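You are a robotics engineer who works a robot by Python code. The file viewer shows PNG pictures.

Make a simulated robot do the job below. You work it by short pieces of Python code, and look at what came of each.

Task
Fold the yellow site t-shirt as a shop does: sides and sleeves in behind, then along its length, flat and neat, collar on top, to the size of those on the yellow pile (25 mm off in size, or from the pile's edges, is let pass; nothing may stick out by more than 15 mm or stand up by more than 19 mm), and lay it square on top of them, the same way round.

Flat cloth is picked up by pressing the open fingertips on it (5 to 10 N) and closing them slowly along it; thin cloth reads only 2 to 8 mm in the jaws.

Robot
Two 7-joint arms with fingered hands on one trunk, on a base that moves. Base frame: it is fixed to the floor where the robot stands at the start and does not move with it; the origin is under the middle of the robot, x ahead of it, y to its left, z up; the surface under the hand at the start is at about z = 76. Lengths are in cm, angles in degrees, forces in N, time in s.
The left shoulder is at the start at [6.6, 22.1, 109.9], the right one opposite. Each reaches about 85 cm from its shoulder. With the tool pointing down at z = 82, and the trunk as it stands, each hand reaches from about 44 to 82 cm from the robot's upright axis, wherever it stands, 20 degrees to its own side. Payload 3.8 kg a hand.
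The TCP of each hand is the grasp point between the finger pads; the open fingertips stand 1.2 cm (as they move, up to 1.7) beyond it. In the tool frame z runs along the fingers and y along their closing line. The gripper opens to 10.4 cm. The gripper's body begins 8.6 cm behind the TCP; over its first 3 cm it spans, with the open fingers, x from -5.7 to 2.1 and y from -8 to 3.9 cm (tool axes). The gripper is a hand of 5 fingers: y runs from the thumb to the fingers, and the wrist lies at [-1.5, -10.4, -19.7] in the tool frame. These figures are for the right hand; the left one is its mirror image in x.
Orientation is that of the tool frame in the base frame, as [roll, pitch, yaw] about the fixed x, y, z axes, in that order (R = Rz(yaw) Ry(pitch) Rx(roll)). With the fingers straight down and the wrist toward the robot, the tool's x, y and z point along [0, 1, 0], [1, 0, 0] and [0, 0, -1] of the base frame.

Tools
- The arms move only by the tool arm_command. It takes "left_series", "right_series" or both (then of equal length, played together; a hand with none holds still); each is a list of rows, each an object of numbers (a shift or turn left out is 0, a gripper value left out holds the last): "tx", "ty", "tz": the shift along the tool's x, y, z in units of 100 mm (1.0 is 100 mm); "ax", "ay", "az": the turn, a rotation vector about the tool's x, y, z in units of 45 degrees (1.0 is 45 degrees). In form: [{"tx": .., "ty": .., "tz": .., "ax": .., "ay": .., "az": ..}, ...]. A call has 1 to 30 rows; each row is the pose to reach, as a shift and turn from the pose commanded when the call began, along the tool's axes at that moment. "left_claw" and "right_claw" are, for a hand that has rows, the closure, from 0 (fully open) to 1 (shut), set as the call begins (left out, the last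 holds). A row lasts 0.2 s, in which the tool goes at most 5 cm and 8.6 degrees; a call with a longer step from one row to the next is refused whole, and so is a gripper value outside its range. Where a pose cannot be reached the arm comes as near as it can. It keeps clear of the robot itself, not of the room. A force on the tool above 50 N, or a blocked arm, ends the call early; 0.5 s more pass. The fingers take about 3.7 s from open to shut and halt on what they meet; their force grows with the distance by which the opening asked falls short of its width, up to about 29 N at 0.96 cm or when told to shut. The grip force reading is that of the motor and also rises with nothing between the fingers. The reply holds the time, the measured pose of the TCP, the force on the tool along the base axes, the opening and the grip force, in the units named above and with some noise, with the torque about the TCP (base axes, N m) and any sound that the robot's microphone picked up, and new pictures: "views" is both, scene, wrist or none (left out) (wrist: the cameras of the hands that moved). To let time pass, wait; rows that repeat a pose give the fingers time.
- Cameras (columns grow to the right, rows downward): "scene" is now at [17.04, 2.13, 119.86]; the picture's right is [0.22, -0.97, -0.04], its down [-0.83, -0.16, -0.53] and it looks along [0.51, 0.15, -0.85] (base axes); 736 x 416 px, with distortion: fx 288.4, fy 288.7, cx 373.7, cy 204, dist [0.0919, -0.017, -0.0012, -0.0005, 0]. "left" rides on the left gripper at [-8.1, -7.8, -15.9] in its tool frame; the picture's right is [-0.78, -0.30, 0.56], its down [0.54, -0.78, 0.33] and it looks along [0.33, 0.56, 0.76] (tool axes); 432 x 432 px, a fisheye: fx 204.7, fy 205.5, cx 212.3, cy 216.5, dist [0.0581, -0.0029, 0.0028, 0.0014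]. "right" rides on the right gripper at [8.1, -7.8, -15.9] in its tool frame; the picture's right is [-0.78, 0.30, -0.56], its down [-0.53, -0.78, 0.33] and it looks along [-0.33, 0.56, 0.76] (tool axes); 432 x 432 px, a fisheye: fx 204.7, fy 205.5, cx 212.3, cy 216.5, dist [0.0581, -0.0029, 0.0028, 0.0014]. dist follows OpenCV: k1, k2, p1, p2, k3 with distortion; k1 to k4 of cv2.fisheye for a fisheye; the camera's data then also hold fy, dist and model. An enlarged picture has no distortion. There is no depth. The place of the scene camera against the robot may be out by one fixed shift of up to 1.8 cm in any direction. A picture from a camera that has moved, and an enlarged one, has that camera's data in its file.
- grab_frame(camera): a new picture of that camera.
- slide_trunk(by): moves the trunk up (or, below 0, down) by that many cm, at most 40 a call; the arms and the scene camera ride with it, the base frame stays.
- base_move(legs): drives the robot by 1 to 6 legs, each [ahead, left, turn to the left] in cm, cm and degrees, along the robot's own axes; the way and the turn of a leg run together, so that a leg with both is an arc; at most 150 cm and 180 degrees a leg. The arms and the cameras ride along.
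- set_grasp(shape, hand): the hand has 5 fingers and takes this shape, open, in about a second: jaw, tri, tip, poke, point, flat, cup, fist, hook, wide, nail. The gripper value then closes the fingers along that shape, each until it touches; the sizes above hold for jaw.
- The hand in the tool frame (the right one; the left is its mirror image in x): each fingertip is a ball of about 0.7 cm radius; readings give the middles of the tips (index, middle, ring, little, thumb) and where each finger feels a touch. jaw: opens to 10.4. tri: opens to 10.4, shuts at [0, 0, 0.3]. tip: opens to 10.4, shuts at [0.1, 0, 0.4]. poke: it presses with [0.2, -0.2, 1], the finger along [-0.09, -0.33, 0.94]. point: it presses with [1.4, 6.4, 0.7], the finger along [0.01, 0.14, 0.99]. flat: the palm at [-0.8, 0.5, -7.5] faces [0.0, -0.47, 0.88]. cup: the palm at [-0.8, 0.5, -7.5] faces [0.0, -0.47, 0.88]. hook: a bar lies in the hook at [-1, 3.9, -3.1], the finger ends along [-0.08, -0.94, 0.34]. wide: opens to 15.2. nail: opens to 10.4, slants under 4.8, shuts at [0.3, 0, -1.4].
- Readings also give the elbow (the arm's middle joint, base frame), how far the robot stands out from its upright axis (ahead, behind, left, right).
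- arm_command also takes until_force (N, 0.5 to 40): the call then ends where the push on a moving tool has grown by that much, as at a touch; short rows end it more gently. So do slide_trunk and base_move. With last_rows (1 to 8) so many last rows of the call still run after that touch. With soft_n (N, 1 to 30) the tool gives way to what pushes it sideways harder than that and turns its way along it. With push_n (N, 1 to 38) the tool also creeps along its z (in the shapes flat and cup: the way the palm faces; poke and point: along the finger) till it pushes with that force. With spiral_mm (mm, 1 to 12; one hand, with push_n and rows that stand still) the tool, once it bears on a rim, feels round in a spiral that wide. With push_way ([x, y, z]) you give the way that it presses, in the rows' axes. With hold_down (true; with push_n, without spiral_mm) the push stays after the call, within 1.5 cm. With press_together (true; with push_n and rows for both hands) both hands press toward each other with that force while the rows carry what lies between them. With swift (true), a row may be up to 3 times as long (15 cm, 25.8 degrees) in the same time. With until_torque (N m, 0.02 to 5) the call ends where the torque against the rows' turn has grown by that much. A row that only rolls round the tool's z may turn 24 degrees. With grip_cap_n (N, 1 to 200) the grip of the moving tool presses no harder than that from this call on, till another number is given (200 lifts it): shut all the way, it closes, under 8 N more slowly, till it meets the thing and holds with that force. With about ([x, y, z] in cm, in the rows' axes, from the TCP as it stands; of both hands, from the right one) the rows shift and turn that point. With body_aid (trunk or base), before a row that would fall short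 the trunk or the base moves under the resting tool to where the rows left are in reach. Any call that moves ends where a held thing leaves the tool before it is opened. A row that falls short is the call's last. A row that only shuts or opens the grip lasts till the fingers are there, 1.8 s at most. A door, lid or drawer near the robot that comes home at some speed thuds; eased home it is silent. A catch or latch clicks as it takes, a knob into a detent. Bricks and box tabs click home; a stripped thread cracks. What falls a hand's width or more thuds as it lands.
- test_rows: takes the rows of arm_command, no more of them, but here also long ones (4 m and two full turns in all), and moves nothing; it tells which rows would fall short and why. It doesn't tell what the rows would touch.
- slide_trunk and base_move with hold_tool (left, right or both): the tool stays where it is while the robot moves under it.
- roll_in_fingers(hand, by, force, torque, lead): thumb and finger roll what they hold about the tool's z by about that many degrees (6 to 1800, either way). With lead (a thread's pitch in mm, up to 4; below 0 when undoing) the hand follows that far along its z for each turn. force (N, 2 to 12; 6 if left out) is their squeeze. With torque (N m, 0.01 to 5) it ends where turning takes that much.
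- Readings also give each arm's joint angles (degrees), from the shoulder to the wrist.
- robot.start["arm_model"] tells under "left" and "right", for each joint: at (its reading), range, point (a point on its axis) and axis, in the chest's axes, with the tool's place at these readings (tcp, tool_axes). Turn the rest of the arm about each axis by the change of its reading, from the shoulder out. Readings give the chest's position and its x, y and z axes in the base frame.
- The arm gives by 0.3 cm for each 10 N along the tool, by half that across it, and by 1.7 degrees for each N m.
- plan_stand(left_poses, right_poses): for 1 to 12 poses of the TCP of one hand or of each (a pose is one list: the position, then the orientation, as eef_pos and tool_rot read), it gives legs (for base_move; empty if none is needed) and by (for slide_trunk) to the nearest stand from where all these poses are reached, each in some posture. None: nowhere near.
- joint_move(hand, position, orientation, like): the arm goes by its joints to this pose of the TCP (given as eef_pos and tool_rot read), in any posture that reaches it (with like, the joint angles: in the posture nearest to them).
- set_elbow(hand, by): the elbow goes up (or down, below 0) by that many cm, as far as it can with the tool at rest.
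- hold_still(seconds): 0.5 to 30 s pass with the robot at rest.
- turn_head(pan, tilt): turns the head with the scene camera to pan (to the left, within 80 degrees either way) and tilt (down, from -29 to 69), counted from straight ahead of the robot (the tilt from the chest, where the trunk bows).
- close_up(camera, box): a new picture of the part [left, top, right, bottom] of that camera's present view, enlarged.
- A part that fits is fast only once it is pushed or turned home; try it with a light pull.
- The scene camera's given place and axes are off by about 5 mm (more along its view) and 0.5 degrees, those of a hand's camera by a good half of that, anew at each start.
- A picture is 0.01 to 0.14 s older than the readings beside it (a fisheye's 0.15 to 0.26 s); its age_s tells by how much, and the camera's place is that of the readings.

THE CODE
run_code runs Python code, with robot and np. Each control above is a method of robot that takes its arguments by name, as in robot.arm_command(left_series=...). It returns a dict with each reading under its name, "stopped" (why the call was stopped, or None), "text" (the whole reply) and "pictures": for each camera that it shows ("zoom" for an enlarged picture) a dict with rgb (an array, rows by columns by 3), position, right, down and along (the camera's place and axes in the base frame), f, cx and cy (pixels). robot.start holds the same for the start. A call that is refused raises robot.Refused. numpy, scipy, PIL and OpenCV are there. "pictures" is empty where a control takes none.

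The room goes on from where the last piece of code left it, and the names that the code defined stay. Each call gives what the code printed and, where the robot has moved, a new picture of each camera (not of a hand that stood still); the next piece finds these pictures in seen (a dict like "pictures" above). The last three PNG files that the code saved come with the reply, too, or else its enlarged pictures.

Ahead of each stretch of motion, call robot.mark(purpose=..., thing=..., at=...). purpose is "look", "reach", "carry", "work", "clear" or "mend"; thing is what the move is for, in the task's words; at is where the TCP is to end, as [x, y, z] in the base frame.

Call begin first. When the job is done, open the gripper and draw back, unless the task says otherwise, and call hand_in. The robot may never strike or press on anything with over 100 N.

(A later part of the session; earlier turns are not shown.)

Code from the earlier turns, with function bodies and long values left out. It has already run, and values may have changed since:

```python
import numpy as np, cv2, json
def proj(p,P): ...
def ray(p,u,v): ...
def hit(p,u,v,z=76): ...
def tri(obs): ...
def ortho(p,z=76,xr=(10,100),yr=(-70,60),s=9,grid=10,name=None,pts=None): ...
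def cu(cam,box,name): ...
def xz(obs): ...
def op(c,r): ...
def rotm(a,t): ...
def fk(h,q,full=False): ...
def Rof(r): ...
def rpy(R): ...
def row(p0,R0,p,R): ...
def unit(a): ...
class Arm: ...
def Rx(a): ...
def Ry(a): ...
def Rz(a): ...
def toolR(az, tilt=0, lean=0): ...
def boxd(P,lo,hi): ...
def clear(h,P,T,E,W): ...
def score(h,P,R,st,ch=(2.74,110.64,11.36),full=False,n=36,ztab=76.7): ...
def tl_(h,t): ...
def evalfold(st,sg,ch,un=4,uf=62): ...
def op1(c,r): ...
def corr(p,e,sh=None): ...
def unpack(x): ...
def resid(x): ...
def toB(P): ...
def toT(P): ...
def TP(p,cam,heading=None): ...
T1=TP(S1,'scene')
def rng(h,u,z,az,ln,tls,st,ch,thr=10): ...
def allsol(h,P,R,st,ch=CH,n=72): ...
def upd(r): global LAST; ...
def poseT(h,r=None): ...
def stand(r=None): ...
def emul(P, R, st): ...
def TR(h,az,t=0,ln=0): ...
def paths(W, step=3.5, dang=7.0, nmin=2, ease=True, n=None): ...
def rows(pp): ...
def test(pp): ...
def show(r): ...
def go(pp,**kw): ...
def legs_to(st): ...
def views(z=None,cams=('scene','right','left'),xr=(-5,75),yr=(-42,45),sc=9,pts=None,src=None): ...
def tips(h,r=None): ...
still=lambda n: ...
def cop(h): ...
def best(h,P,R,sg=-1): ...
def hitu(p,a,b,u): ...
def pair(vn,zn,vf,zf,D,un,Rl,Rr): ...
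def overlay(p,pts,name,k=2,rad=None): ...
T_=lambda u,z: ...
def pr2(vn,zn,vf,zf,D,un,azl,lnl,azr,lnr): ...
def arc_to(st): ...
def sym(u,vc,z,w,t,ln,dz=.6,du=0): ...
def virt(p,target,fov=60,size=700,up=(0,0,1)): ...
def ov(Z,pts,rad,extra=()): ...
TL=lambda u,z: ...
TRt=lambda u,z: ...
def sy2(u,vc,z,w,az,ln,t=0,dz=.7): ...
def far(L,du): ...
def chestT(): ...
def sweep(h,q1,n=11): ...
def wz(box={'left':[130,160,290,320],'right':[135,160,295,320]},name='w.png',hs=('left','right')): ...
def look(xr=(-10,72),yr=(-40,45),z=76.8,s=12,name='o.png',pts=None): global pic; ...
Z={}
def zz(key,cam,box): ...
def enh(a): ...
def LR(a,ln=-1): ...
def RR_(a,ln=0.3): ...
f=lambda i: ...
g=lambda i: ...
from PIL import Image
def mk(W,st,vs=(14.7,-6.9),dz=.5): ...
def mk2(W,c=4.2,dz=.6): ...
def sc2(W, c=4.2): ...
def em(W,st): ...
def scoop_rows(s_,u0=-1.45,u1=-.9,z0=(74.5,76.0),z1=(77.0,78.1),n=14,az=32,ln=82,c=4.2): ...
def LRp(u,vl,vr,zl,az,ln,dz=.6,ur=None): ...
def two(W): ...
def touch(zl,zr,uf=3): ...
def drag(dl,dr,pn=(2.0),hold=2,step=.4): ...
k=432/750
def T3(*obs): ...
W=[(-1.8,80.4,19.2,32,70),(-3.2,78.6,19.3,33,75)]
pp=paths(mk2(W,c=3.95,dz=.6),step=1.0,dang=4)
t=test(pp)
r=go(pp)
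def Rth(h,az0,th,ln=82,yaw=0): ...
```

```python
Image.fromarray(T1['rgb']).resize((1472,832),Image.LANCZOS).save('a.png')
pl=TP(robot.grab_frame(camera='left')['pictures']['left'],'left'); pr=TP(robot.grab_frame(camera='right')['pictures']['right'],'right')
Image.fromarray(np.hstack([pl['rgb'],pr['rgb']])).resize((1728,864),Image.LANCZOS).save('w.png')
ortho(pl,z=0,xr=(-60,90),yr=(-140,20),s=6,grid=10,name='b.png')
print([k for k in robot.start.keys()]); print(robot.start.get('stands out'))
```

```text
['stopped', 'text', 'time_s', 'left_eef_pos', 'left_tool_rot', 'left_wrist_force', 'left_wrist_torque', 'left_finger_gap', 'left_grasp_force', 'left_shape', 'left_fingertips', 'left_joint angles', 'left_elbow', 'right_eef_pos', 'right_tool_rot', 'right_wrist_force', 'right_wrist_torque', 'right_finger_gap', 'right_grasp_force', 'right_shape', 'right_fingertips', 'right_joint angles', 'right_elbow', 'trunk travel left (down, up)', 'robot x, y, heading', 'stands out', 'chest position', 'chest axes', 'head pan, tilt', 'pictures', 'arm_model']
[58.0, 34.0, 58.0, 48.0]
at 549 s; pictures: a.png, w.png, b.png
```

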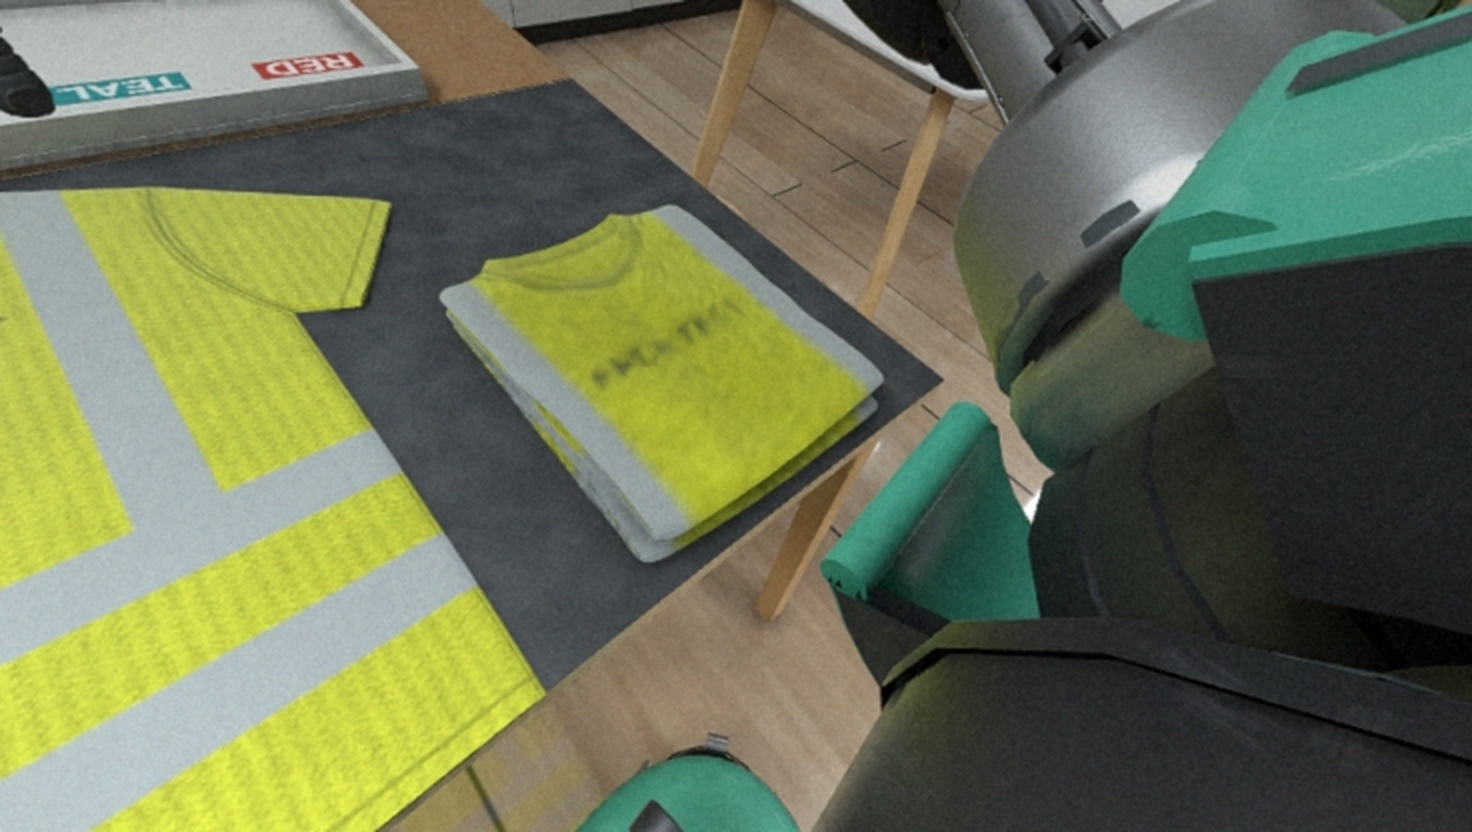

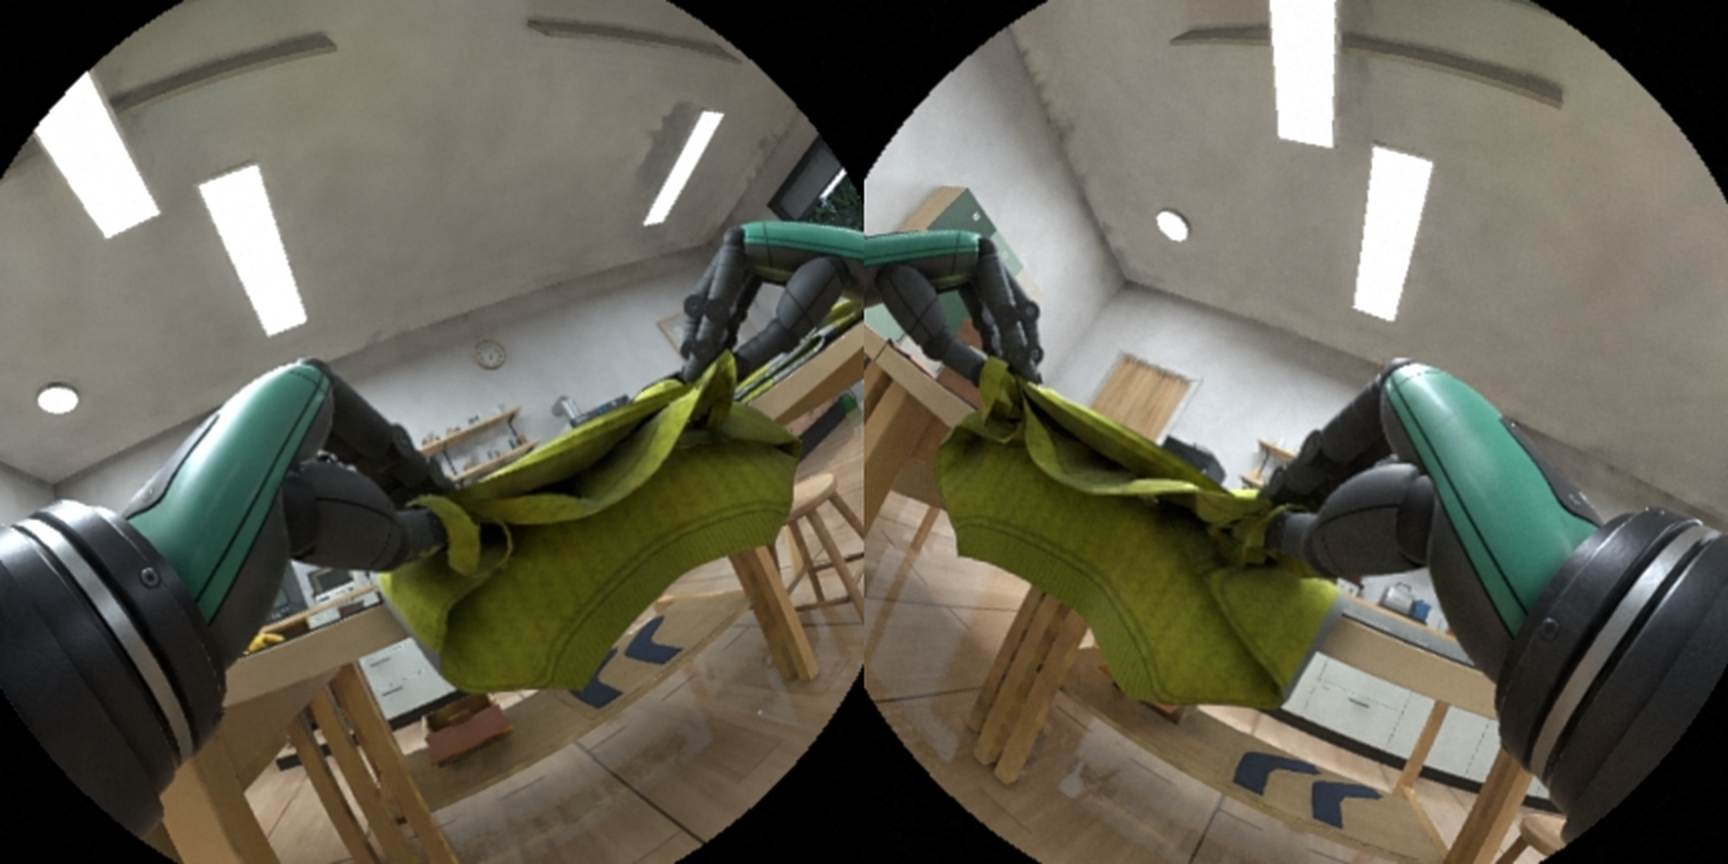

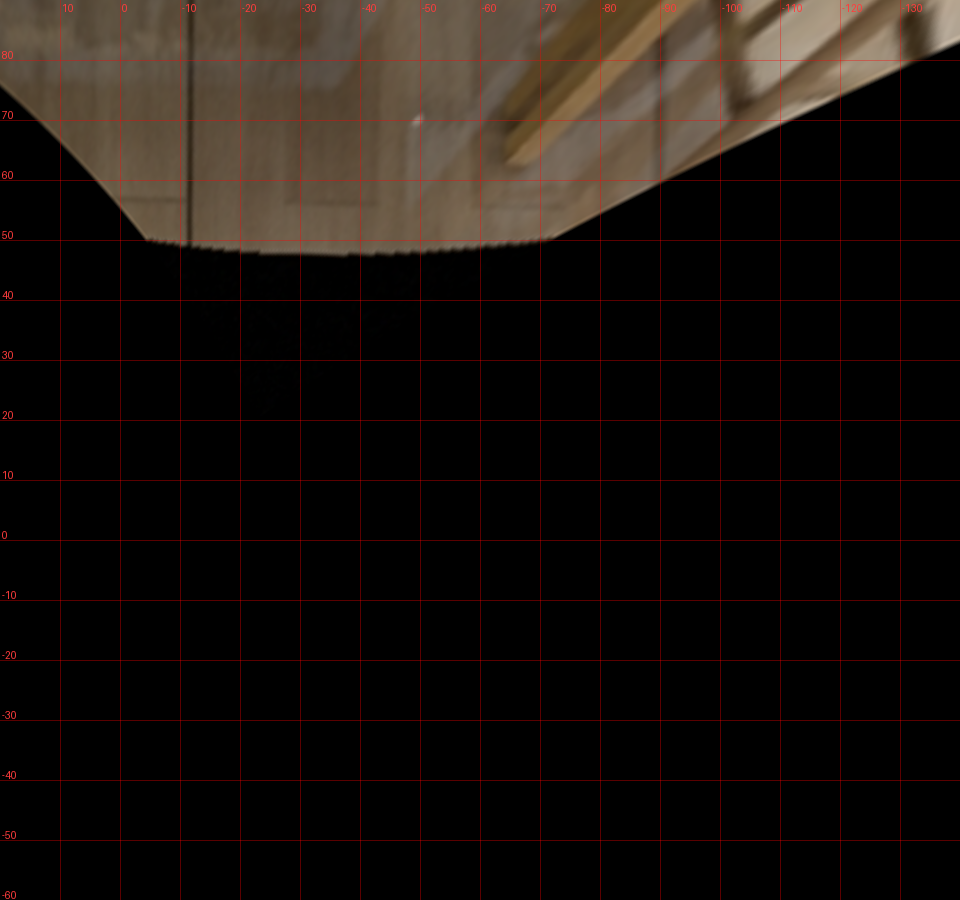

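```python
print('foot',hit(T1,767/2,620/2,0).round(1),'base tip z20',hit(T1,717/2,738/2,20).round(1),'z10',hit(T1,717/2,738/2,10).round(1))
print('bar ends',hit(T1,835/2,575/2,69).round(1),hit(T1,975/2,410/2,69).round(1))
for z in(10,30,50,70): print(z,hit(T1,850/2,470/2,z).round(1))
ortho(T1,z=0,xr=(-60,40),yr=(-150,10),s=7,grid=10,name='b.png')
# earlier views of the base from the wrist cameras
for n in ['fl','fr','VL','VR','VL2','VR2','VLp','VRp','S1','TZP','ze']:
    print(n,np.round(globals()[n]['position'],0),np.round(globals()[n]['along'],2))
```

```text
foot [  3.4 -65.9   0. ] base tip z20 [ -6.5 -41.4  20. ] z10 [ -6.1 -43.2  10. ]
bar ends [ -6.  -49.4  69. ] [ -2.9 -77.8  69. ]
10 [  14.4 -100.5   10. ]
30 [  9.8 -86.5  30. ]
50 [  5.1 -72.5  50. ]
70 [  0.5 -58.5  70. ]
fl [ 55.  47. 126.] [ 0.55 -0.82 -0.16]
fr [ 48.  -3. 126.] [ 0.75  0.64 -0.16]
VL [ 21.  37. 126.] [ 0.46 -0.64 -0.62]
VR [ 21. -13. 127.] [ 0.47  0.61 -0.64]
VL2 [ 21.  37. 126.] [ 0.34 -0.47 -0.82]
VR2 [ 21. -13. 127.] [ 0.34  0.44 -0.83]
VLp [ 21.  37. 126.] [ 0.34 -0.47 -0.82]
VRp [ 21. -13. 127.] [ 0.34  0.44 -0.83]
S1 [ 14.  -7. 121.] [ 0.31 -0.54 -0.78]
TZP [-11. -24. 119.] [ 0.38 -0.5  -0.78]
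ze [ 18.  21. 121.] [ 0.59 -0.07 -0.8 ]
at 549 s; pictures: b.png
```

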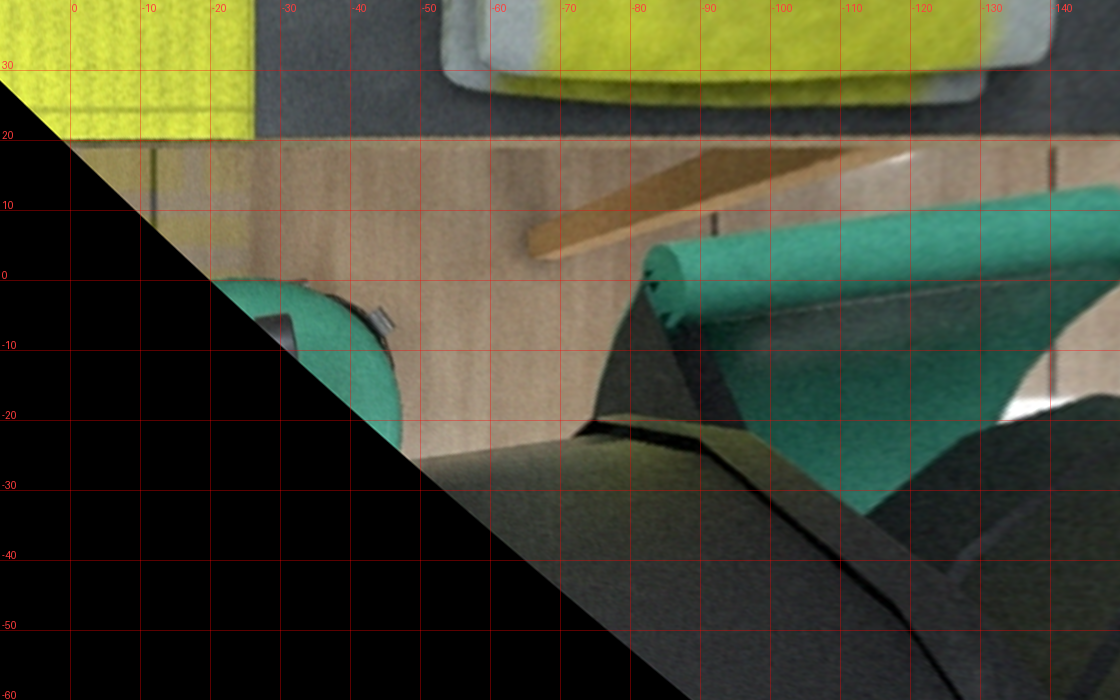

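```python
st=stand()
def sc3(W,c=4.1,dz=.6): return sc2([(u,z,z+dz,s_,az,ln) for u,z,s_,az,ln in W],c)
Wrel=[(-4.0,78.6,19.4,33,76),(-6.2,78.7,21.8,37,78),(-8.0,77.8,26,42,81),(-8.0,74.8,27,45,82),(-6.5,73.2,25.5,45,82)]
pp=paths(sc3(Wrel,c=4.0),step=1.3,dang=5); print(len(pp['left']),test(pp))
for az0 in(40,45,50):
  for u,z,s_ in[(-1.5,73.3,22.4),(-2.6,77.2,22.4)]:
    print(az0,u,best('left',[u,4.1+s_/2,z],LR(-az0,82),1),'|',best('right',[u,4.1-s_/2,z+.6],RR_(az0,82),1))
ims=[zz('wl','left',[185,230,345,390]),zz('wrl','right',[20,170,140,290])]
Image.fromarray(np.hstack(ims)).resize((1500,750),Image.LANCZOS).save('w.png')
ims=[zz('wr','right',[95,235,255,395]),zz('wlr','left',[300,175,420,295])]
Image.fromarray(np.hstack(ims)).resize((1500,750),Image.LANCZOS).save('w2.png')
```

```text
11 every row is in reach
40 -1.5 [ -9.  31. -24.  90.   5.  62.  15.] E[-41.  40.  85.] mg 53 cl 11.6 | [ -4.  38. -34.  92.  16.  62.   7.] E[-39. -35.  86.] mg 52 cl 11.6
40 -2.6 [-19.  21.  -9. 101. -13.  57.  29.] E[-46.  36.  85.] mg 43 cl 9.7 | [ 25.  59. -78. 102.  51.  71. -17.] E[-31. -42.  93.] mg 42 cl 9.8
45 -1.5 [ -8.  30. -22.  88.  -1.  64.  23.] E[-41.  40.  85.] mg 51 cl 12.3 | [ -7.  31. -23.  90.  -1.  62.  23.] E[-41. -32.  85.] mg 53 cl 12.3
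45 -2.6 [-16.  25. -10.  99. -13.  59.  33.] E[-45.  38.  85.] mg 45 cl 10.5 | [ 24.  59. -74. 101.  46.  70.  -9.] E[-31. -42.  93.] mg 43 cl 10.5
50 -1.5 [ -4.  33. -25.  86.  -1.  66.  26.] E[-39.  41.  85.] mg 49 cl 13.3 | [ -4.  34. -26.  87.  -1.  65.  26.] E[-39. -33.  85.] mg 50 cl 13.2
50 -2.6 [-14.  24.  -9.  97. -18.  62.  40.] E[-44.  38.  84.] mg 47 cl 11.3 | [ 24.  59. -72.  99.  40.  69.  -2.] E[-31. -42.  93.] mg 45 cl 11.5
at 549 s; pictures: scene, w.png, w2.png
```

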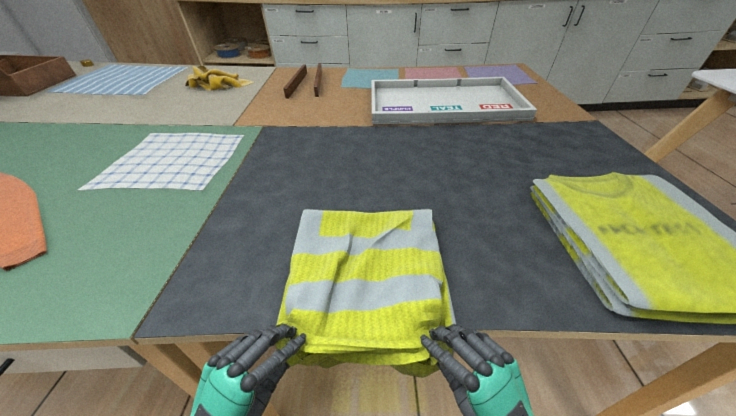

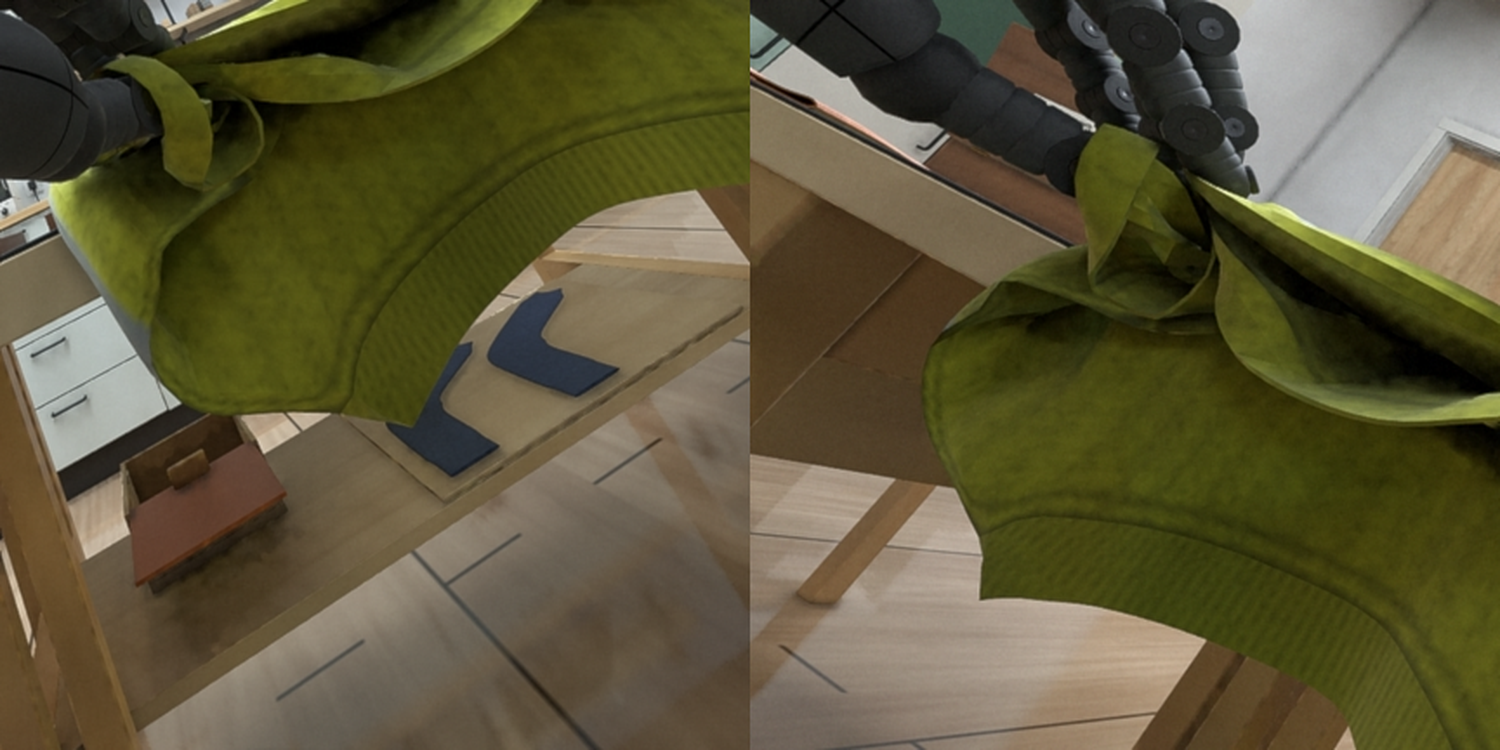

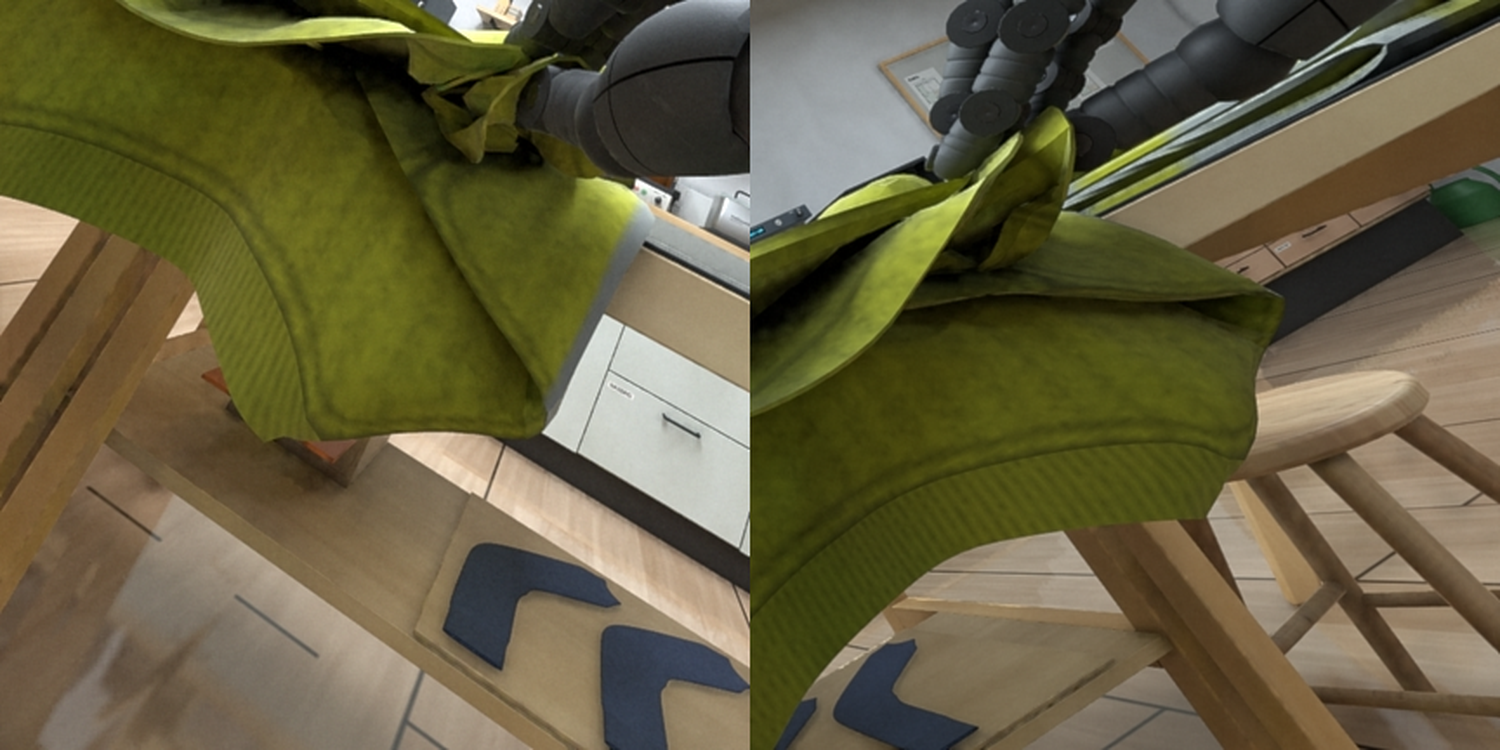

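```python
print('L collar tip',T3(('wl',415,427),('wrl',981,598)))
print('L neck pt',T3(('wl',342,413),('wrl',982,530)))
print('L shoulder',T3(('wl',200,412),('wrl',922,400)))
print('L corner',T3(('wl',152,340),('wrl',935,340)))
print('L armhole top',T3(('wl',160,248),('wrl',1000,280)))
print('R collar tip',T3(('wr',266,441),('wlr',1205,517)))
print('R neck pt',T3(('wr',318,440),('wlr',1247,457)))
print('R corner',T3(('wr',545,410),('wlr',1283,297)))
print('R shoulder',T3(('wr',520,437),('wlr',1268,345)))
```

```text
L collar tip (array([-2.6, 10.7, 67.4]), [0.49, 0.49])
L neck pt (array([-2.3, 12.2, 68.5]), [0.53, 0.53])
L shoulder (array([-3.1, 15.6, 70.4]), [0.57, 0.57])
L corner (array([-3.5, 16. , 72.1]), [0.28, 0.28])
L armhole top (array([-4.2, 14.9, 74.1]), [0.38, 0.38])
R collar tip (array([-3.5, -3.4, 67.6]), [0.58, 0.58])
R neck pt (array([-4.4, -4.7, 68.6]), [0.56, 0.56])
R corner (array([-4.7, -9.2, 71.4]), [0.62, 0.62])
R shoulder (array([-3.7, -8.9, 70.4]), [0.68, 0.68])
at 549 s; pictures: none, as the robot has not moved
```

```python
robot.mark(purpose='work',thing='yellow site t-shirt',at=toB([-3.9,4.0,78.5]).tolist())
pp=paths(sc3([(-3.9,78.4,19.3,33,76)],c=3.95,dz=.55),n=3,ease=False); assert 'every row' in test(pp)
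r=go(pp)
robot.mark(purpose='reach',thing='yellow site t-shirt',at=toB([-1.5,4.1,74.7]).tolist())
Wrel=[(-4.2,78.7,19.6,33,77),(-6.4,79.0,22.2,37,79),(-8.2,78.0,26.5,42,81),(-8.2,75.2,27,45,82),(-6.5,74.3,25.5,45,82)]
pp=paths(sc3(Wrel,c=4.05),step=1.2,dang=5); pp={h:[poseT(h)]*3+w for h,w in pp.items()}; t=test(pp); print(len(pp['left']),t); assert 'every row' in t
r=go(pp,left_claw=.03,right_claw=.03)
print(tips('left').round(1),tips('right').round(1))
look(xr=(-12,34),yr=(-18,26),z=78,s=22); wz(box={'left':[150,130,390,370],'right':[40,130,280,370]})
```

```text
t 550.0 stopped: None stand [-41.8   4.   -0.3] chest 110.78
  left [-3.89 13.61 78.4 ] z-axis [ 0.81 -0.53 -0.24] F [ 1.7 -0.6 -0.7] gap 0.0 grip 9.8 q [-25.  28. -16. 112.   2.  44.  10.]
  right [-3.9  -5.67 78.95] z-axis [ 0.82  0.53 -0.24] F [-0.2  0.2  0.6] gap 0.0 grip 10.3 q [-28.  16.  -8. 114. -17.  45.  26.]
   left joints allow a turn about the tool's z of : [120.0, -30.0]
   right joints allow a turn about the tool's z of : [50.0, -150.0]
15 every row is in reach
t 554.9 stopped: None stand [-41.8   4.   -0.3] chest 110.79
  left [-6.51 16.78 74.27] z-axis [ 0.7  -0.7  -0.14] F [ 1.1  0.4 -0.5] gap 9.55 grip 0.1 q [-18.  34. -19.  95.   0.  66.  20.]
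  right [-6.52 -8.75 75.  ] z-axis [ 0.7   0.7  -0.14] F [-0.5 -0.8  0.5] gap 9.78 grip 0.0 q [-21.  24.  -9.  97. -15.  66.  32.]
   left joints allow a turn about the tool's z of : [150.0, -110.0]
   right joints allow a turn about the tool's z of : [60.0, -200.0]
[[-6.2 15.5 79.9]
 [-4.9 16.7 79.8]
 [-4.  18.2 80. ]
 [-4.2 20.6 80.1]
 [-6.9 17.2 68.5]] [[ -6.1  -7.5  80.5]
 [ -4.9  -8.7  80.7]
 [ -4.  -10.2  80.8]
 [ -4.3 -12.5  80.8]
 [ -7.   -9.2  69.2]]
at 555 s; pictures: scene, right, left, o.png, w.png
```

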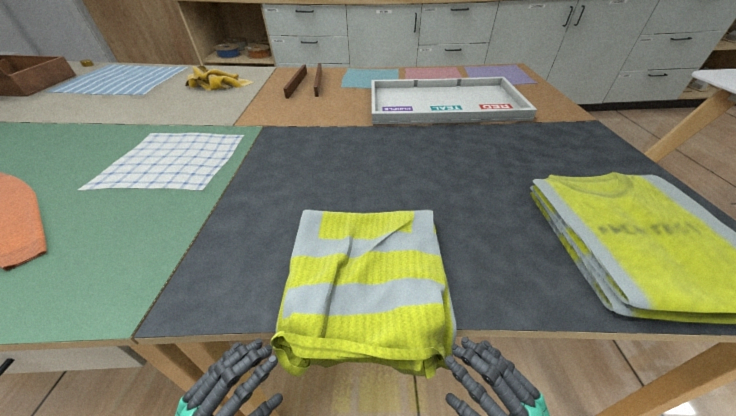

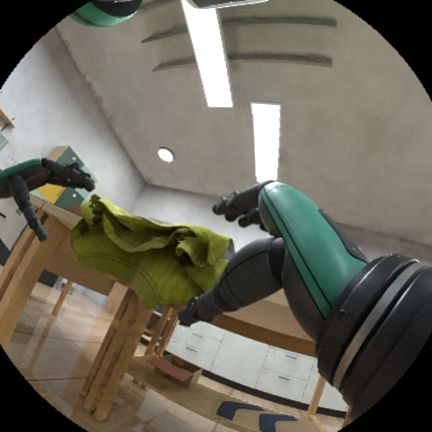

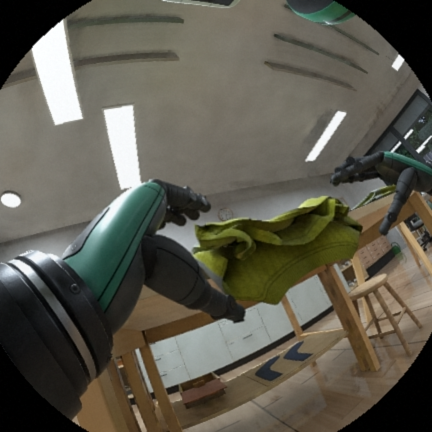

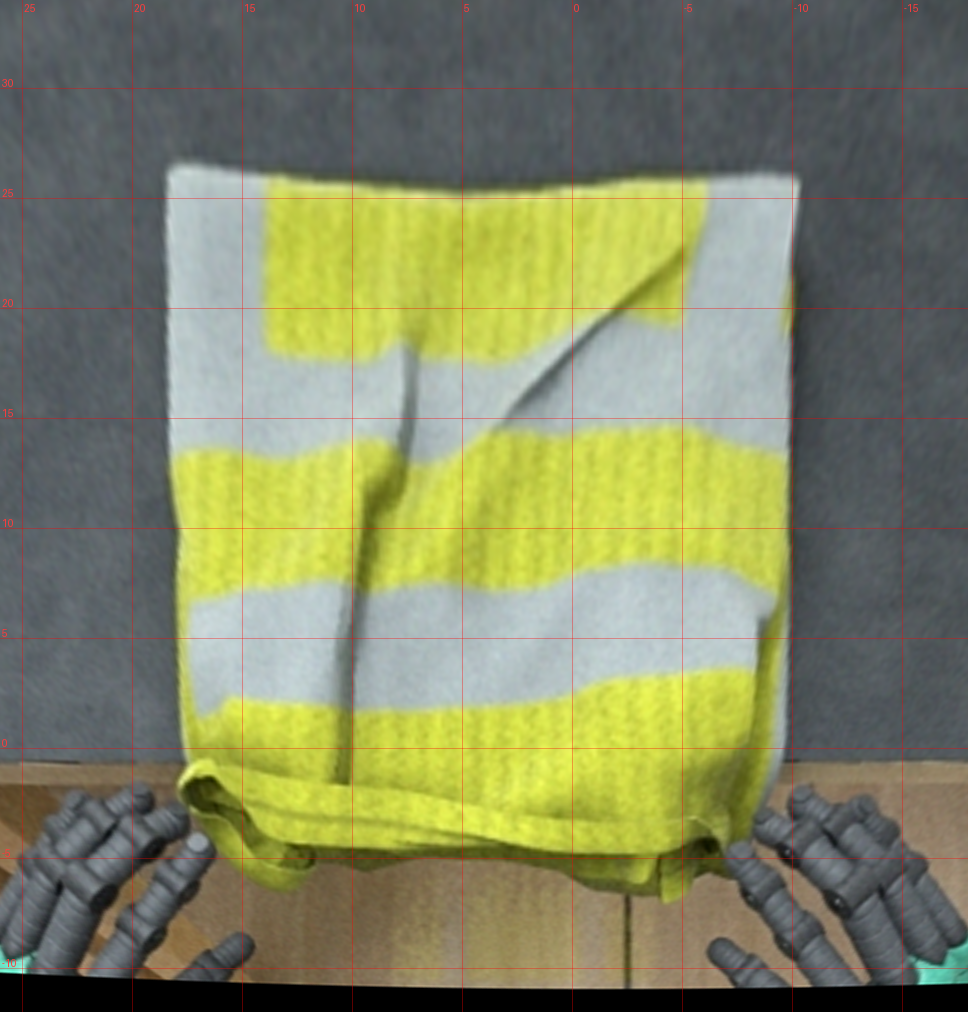

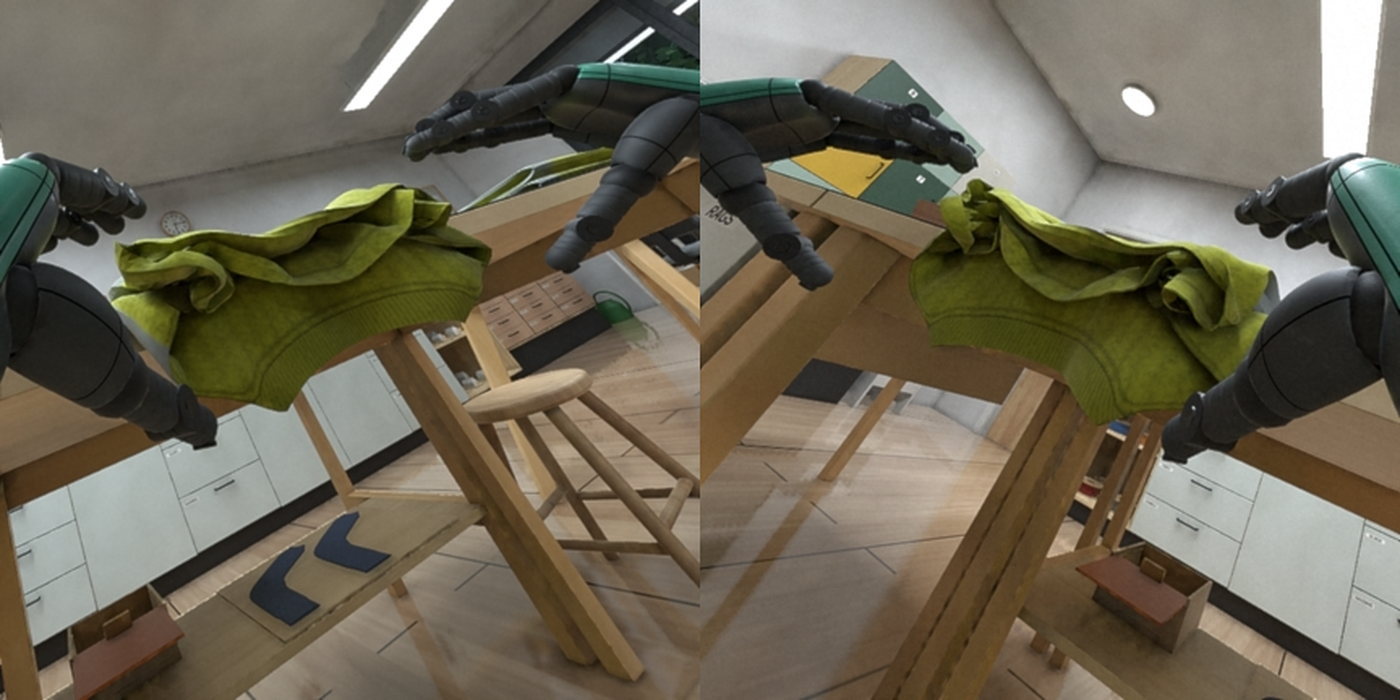

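```python
a=zz('hl','scene',[255,315,365,377]); b=zz('hr','scene',[365,315,475,377])
Image.fromarray(np.vstack([a,b])).resize((1104,1248),Image.LANCZOS).save('a.png')
ims=[zz('wl','left',[180,195,280,295]),zz('wrl','right',[60,185,140,265])]
Image.fromarray(np.hstack(ims)).resize((1500,750),Image.LANCZOS).save('w.png')
ims=[zz('wr','right',[150,195,250,295]),zz('wlr','left',[285,180,365,260])]
Image.fromarray(np.hstack(ims)).resize((1500,750),Image.LANCZOS).save('w2.png')
```

```text
at 555 s; pictures: a.png, w.png, w2.png
```

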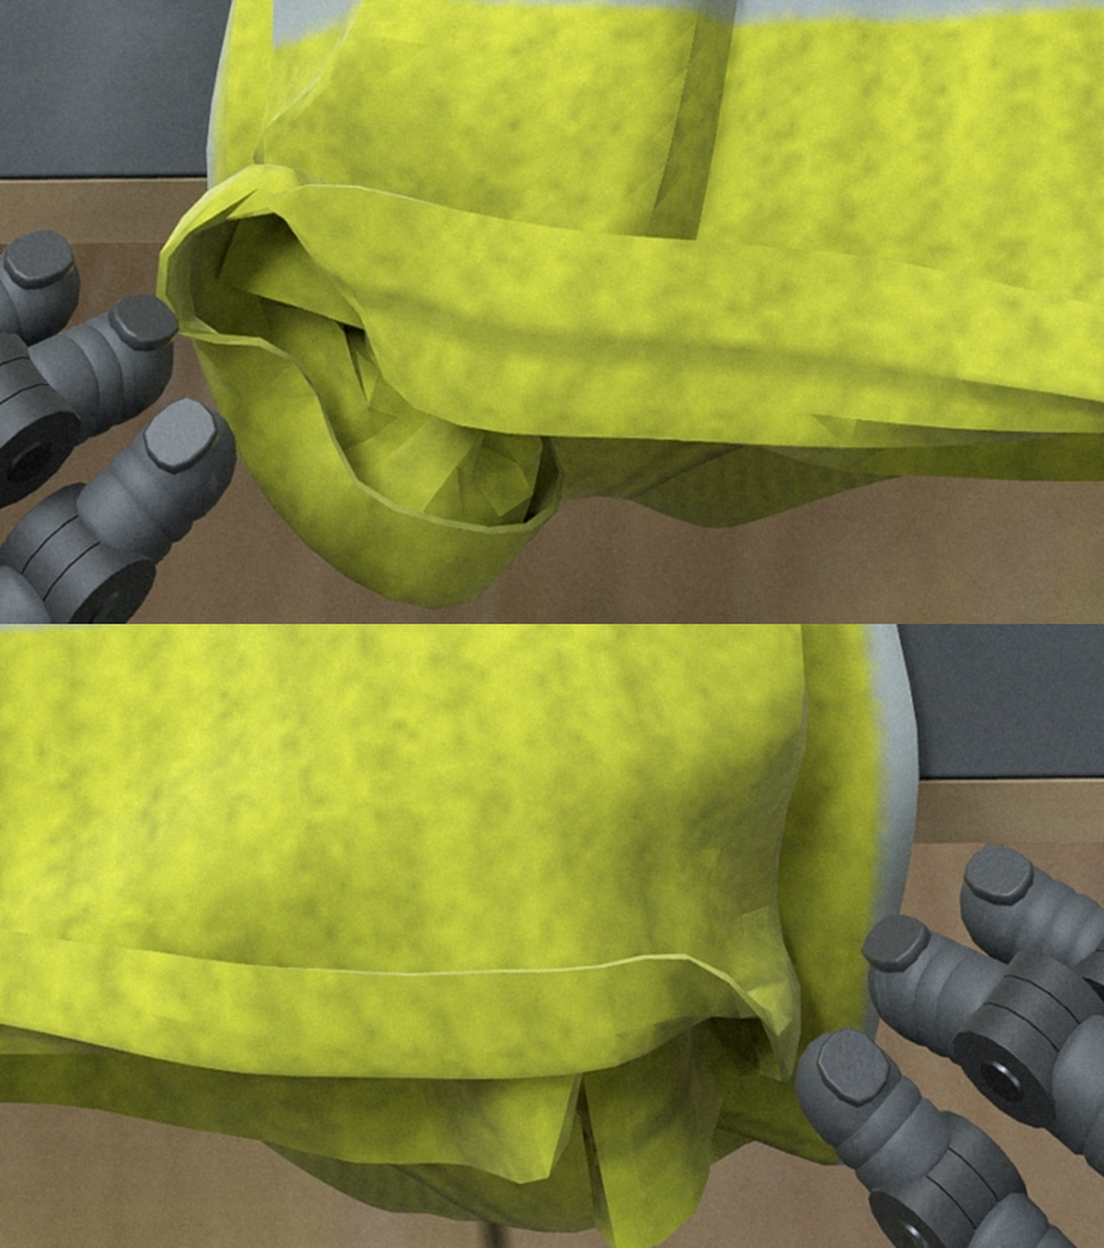

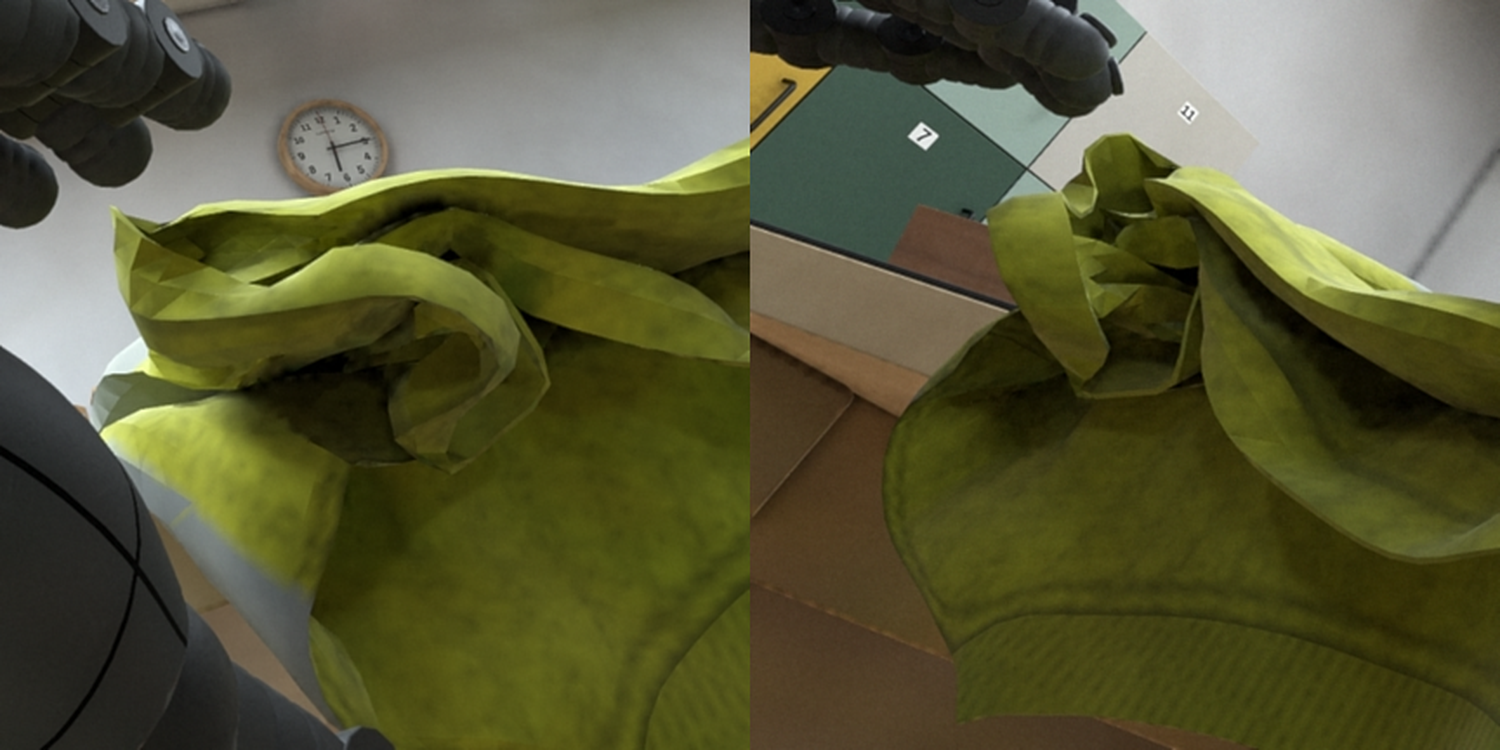

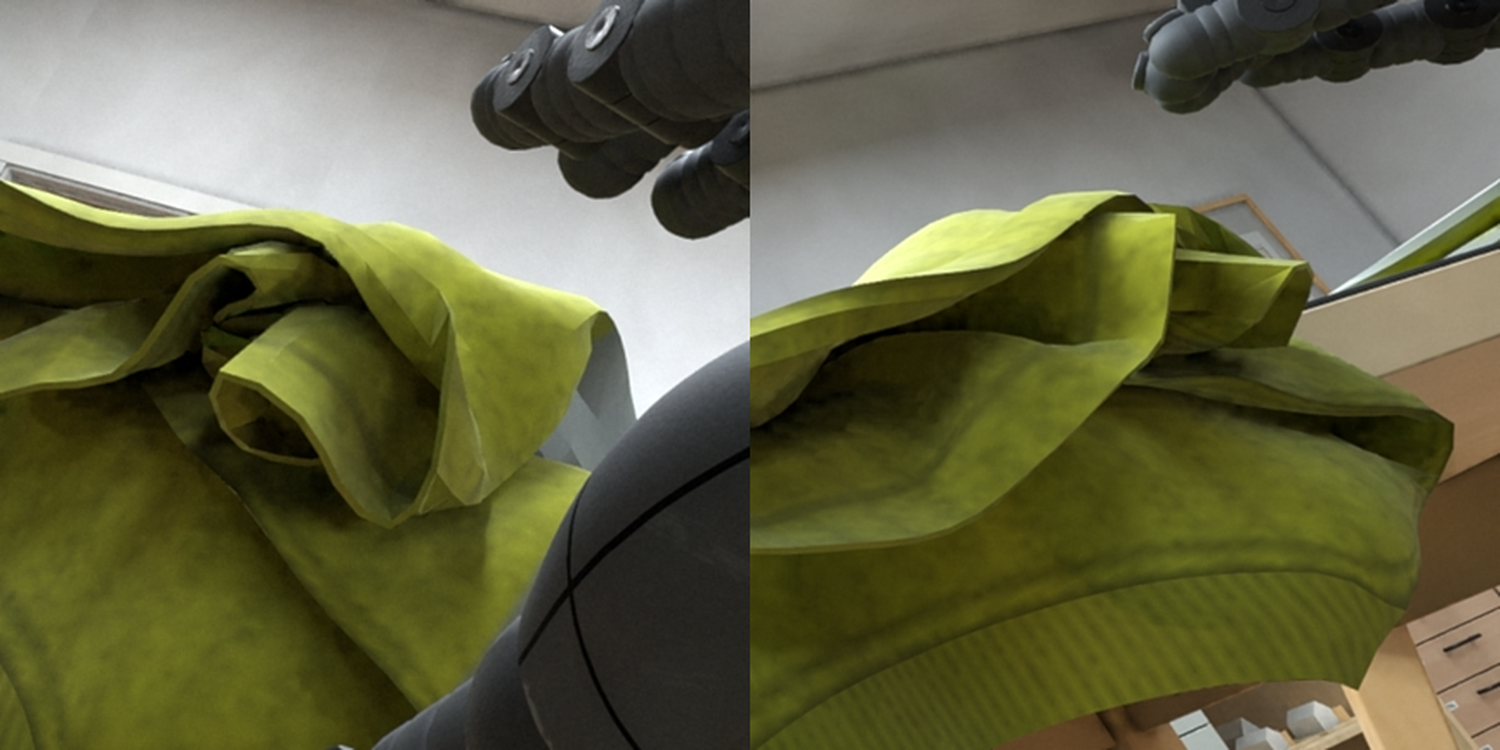

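```python
def T3(*obs):
    o=[]
    for key,x,y in obs:
        if key[0]=='w': o.append((Z[key],(x%750)*k,y*k))
        else: o.append((Z[key],x/1.5,(y%624)/1.5))
    X,e=tri(o); return X.round(1),e
print('L scroll bottom',T3(('wl',450,472),('wrl',1085,397)))
print('L scroll inner',T3(('wl',548,380),('wrl',1108,352),('hl',545,515)))
print('L band near',T3(('wl',370,245),('wrl',1000,200),('hl',400,510)))
print('L band near low',T3(('wl',410,298),('wrl',988,225),('hl',435,605)))
print('L outer corner',T3(('wl',113,207),('wrl',1090,150),('hl',178,330)))
print('L front fold pt',T3(('wl',340,205),('wrl',1150,183),('hl',410,410)))
print('R tip low',T3(('wr',392,526),('wlr',1290,342),('hr',625,1246)))
print('R scroll inner',T3(('wr',218,378),('wlr',1305,265),('hr',612,1235)))
print('R backply peak',T3(('wr',225,255),('wlr',1173,215),('hr',548,1182)))
print('R hump',T3(('wr',603,313),('wlr',1190,210),('hr',780,880)))
print(Z['wl']['position'],Z['wr']['position'])
```

```text
L scroll bottom (array([-2.8, 12.6, 73.7]), [0.41, 0.41])
L scroll inner (array([-4.2, 11.6, 74.4]), [0.81, 0.54, 0.77])
L band near (array([-5.5, 13.9, 76.6]), [0.43, 0.53, 0.59])
L band near low (array([-5.9, 13.5, 75.6]), [0.38, 0.39, 0.14])
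L outer corner (array([-3.5, 16.7, 79.2]), [0.2, 0.01, 0.19])
L front fold pt (array([-4.2, 13.3, 78.2]), [0.52, 0.31, 0.39])
R tip low (array([-5. , -6.4, 73.5]), [1.54, 0.46, 1.39])
R scroll inner (array([-6.3, -5.1, 74.5]), [0.53, 0.86, 0.71])
R backply peak (array([-6. , -4. , 76.4]), [0.56, 0.69, 0.51])
R hump (array([-3. , -8.4, 78. ]), [1.17, 1.28, 1.4])
[-24.31348426  22.90578917  68.44913185] [-24.2464259  -14.76670563  69.85280234]
at 555 s; pictures: none, as the robot has not moved
```

```python
def sc4(W,dz=.6): return two([LRp(u,vl,vr,z,az,ln,dz=dz) for u,vl,vr,z,az,ln in W])
Win=[(-3.5,16.0,-7.8,74.6,44,82),(-1.5,15.1,-6.8,74.4,42,82)]
Wsw=[(-1.6,15.0,-6.8,72.9,42,82),(-3.9,15.0,-6.8,72.4,42,82),(-6.4,15.1,-6.9,71.4,43,82),(-8.2,15.8,-7.6,70.6,45,82)]
pp=paths(sc4(Win+Wsw),step=.8,dang=5); t=test(pp); print(len(pp['left']),t); assert 'every row' in t
robot.mark(purpose='work',thing='yellow site t-shirt',at=toB([-8.2,4.1,71]).tolist())
r=go(paths(sc4(Win),step=1.2),left_claw=0,right_claw=0,until_force=6)
print(tips('left').round(1),tips('right').round(1))
ims=[zz('wl','left',[150,170,320,340]),zz('wrl','right',[40,150,170,280])]
Image.fromarray(np.hstack(ims)).resize((1500,750),Image.LANCZOS).save('w.png')
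ims=[zz('wr','right',[110,170,280,340]),zz('wlr','left',[260,150,390,280])]
Image.fromarray(np.hstack(ims)).resize((1500,750),Image.LANCZOS).save('w2.png')
a=zz('a','scene',[240,290,500,416]); Image.fromarray(a).resize((1472,832),Image.LANCZOS).save('a.png')
```

```text
20 every row is in reach
t 557.6 stopped: None stand [-41.8   4.   -0.3] chest 110.79
  left [-1.52 15.18 74.42] z-axis [ 0.73 -0.67 -0.14] F [ 1.1  0.5 -0.6] gap 10.3 grip 0.1 q [-10.  30. -21.  92.  -0.  61.  20.]
  right [-1.48 -6.78 74.9 ] z-axis [ 0.73  0.67 -0.14] F [-0.8 -0.8  0.5] gap 9.88 grip 0.1 q [-13.  20. -11.  94. -16.  60.  31.]
   left joints allow a turn about the tool's z of : [190.0, -100.0]
   right joints allow a turn about the tool's z of : [60.0, -190.0]
[[-1.1 14.  80. ]
 [ 0.1 15.2 80.2]
 [ 0.9 16.7 80.4]
 [ 0.6 19.  80. ]
 [-2.  15.6 68.6]] [[ -1.   -5.5  80.6]
 [  0.2  -6.7  80.7]
 [  1.   -8.3  80.7]
 [  0.7 -10.5  80.5]
 [ -1.9  -7.2  69. ]]
at 558 s; pictures: scene, right, left, w.png, w2.png, a.png
```

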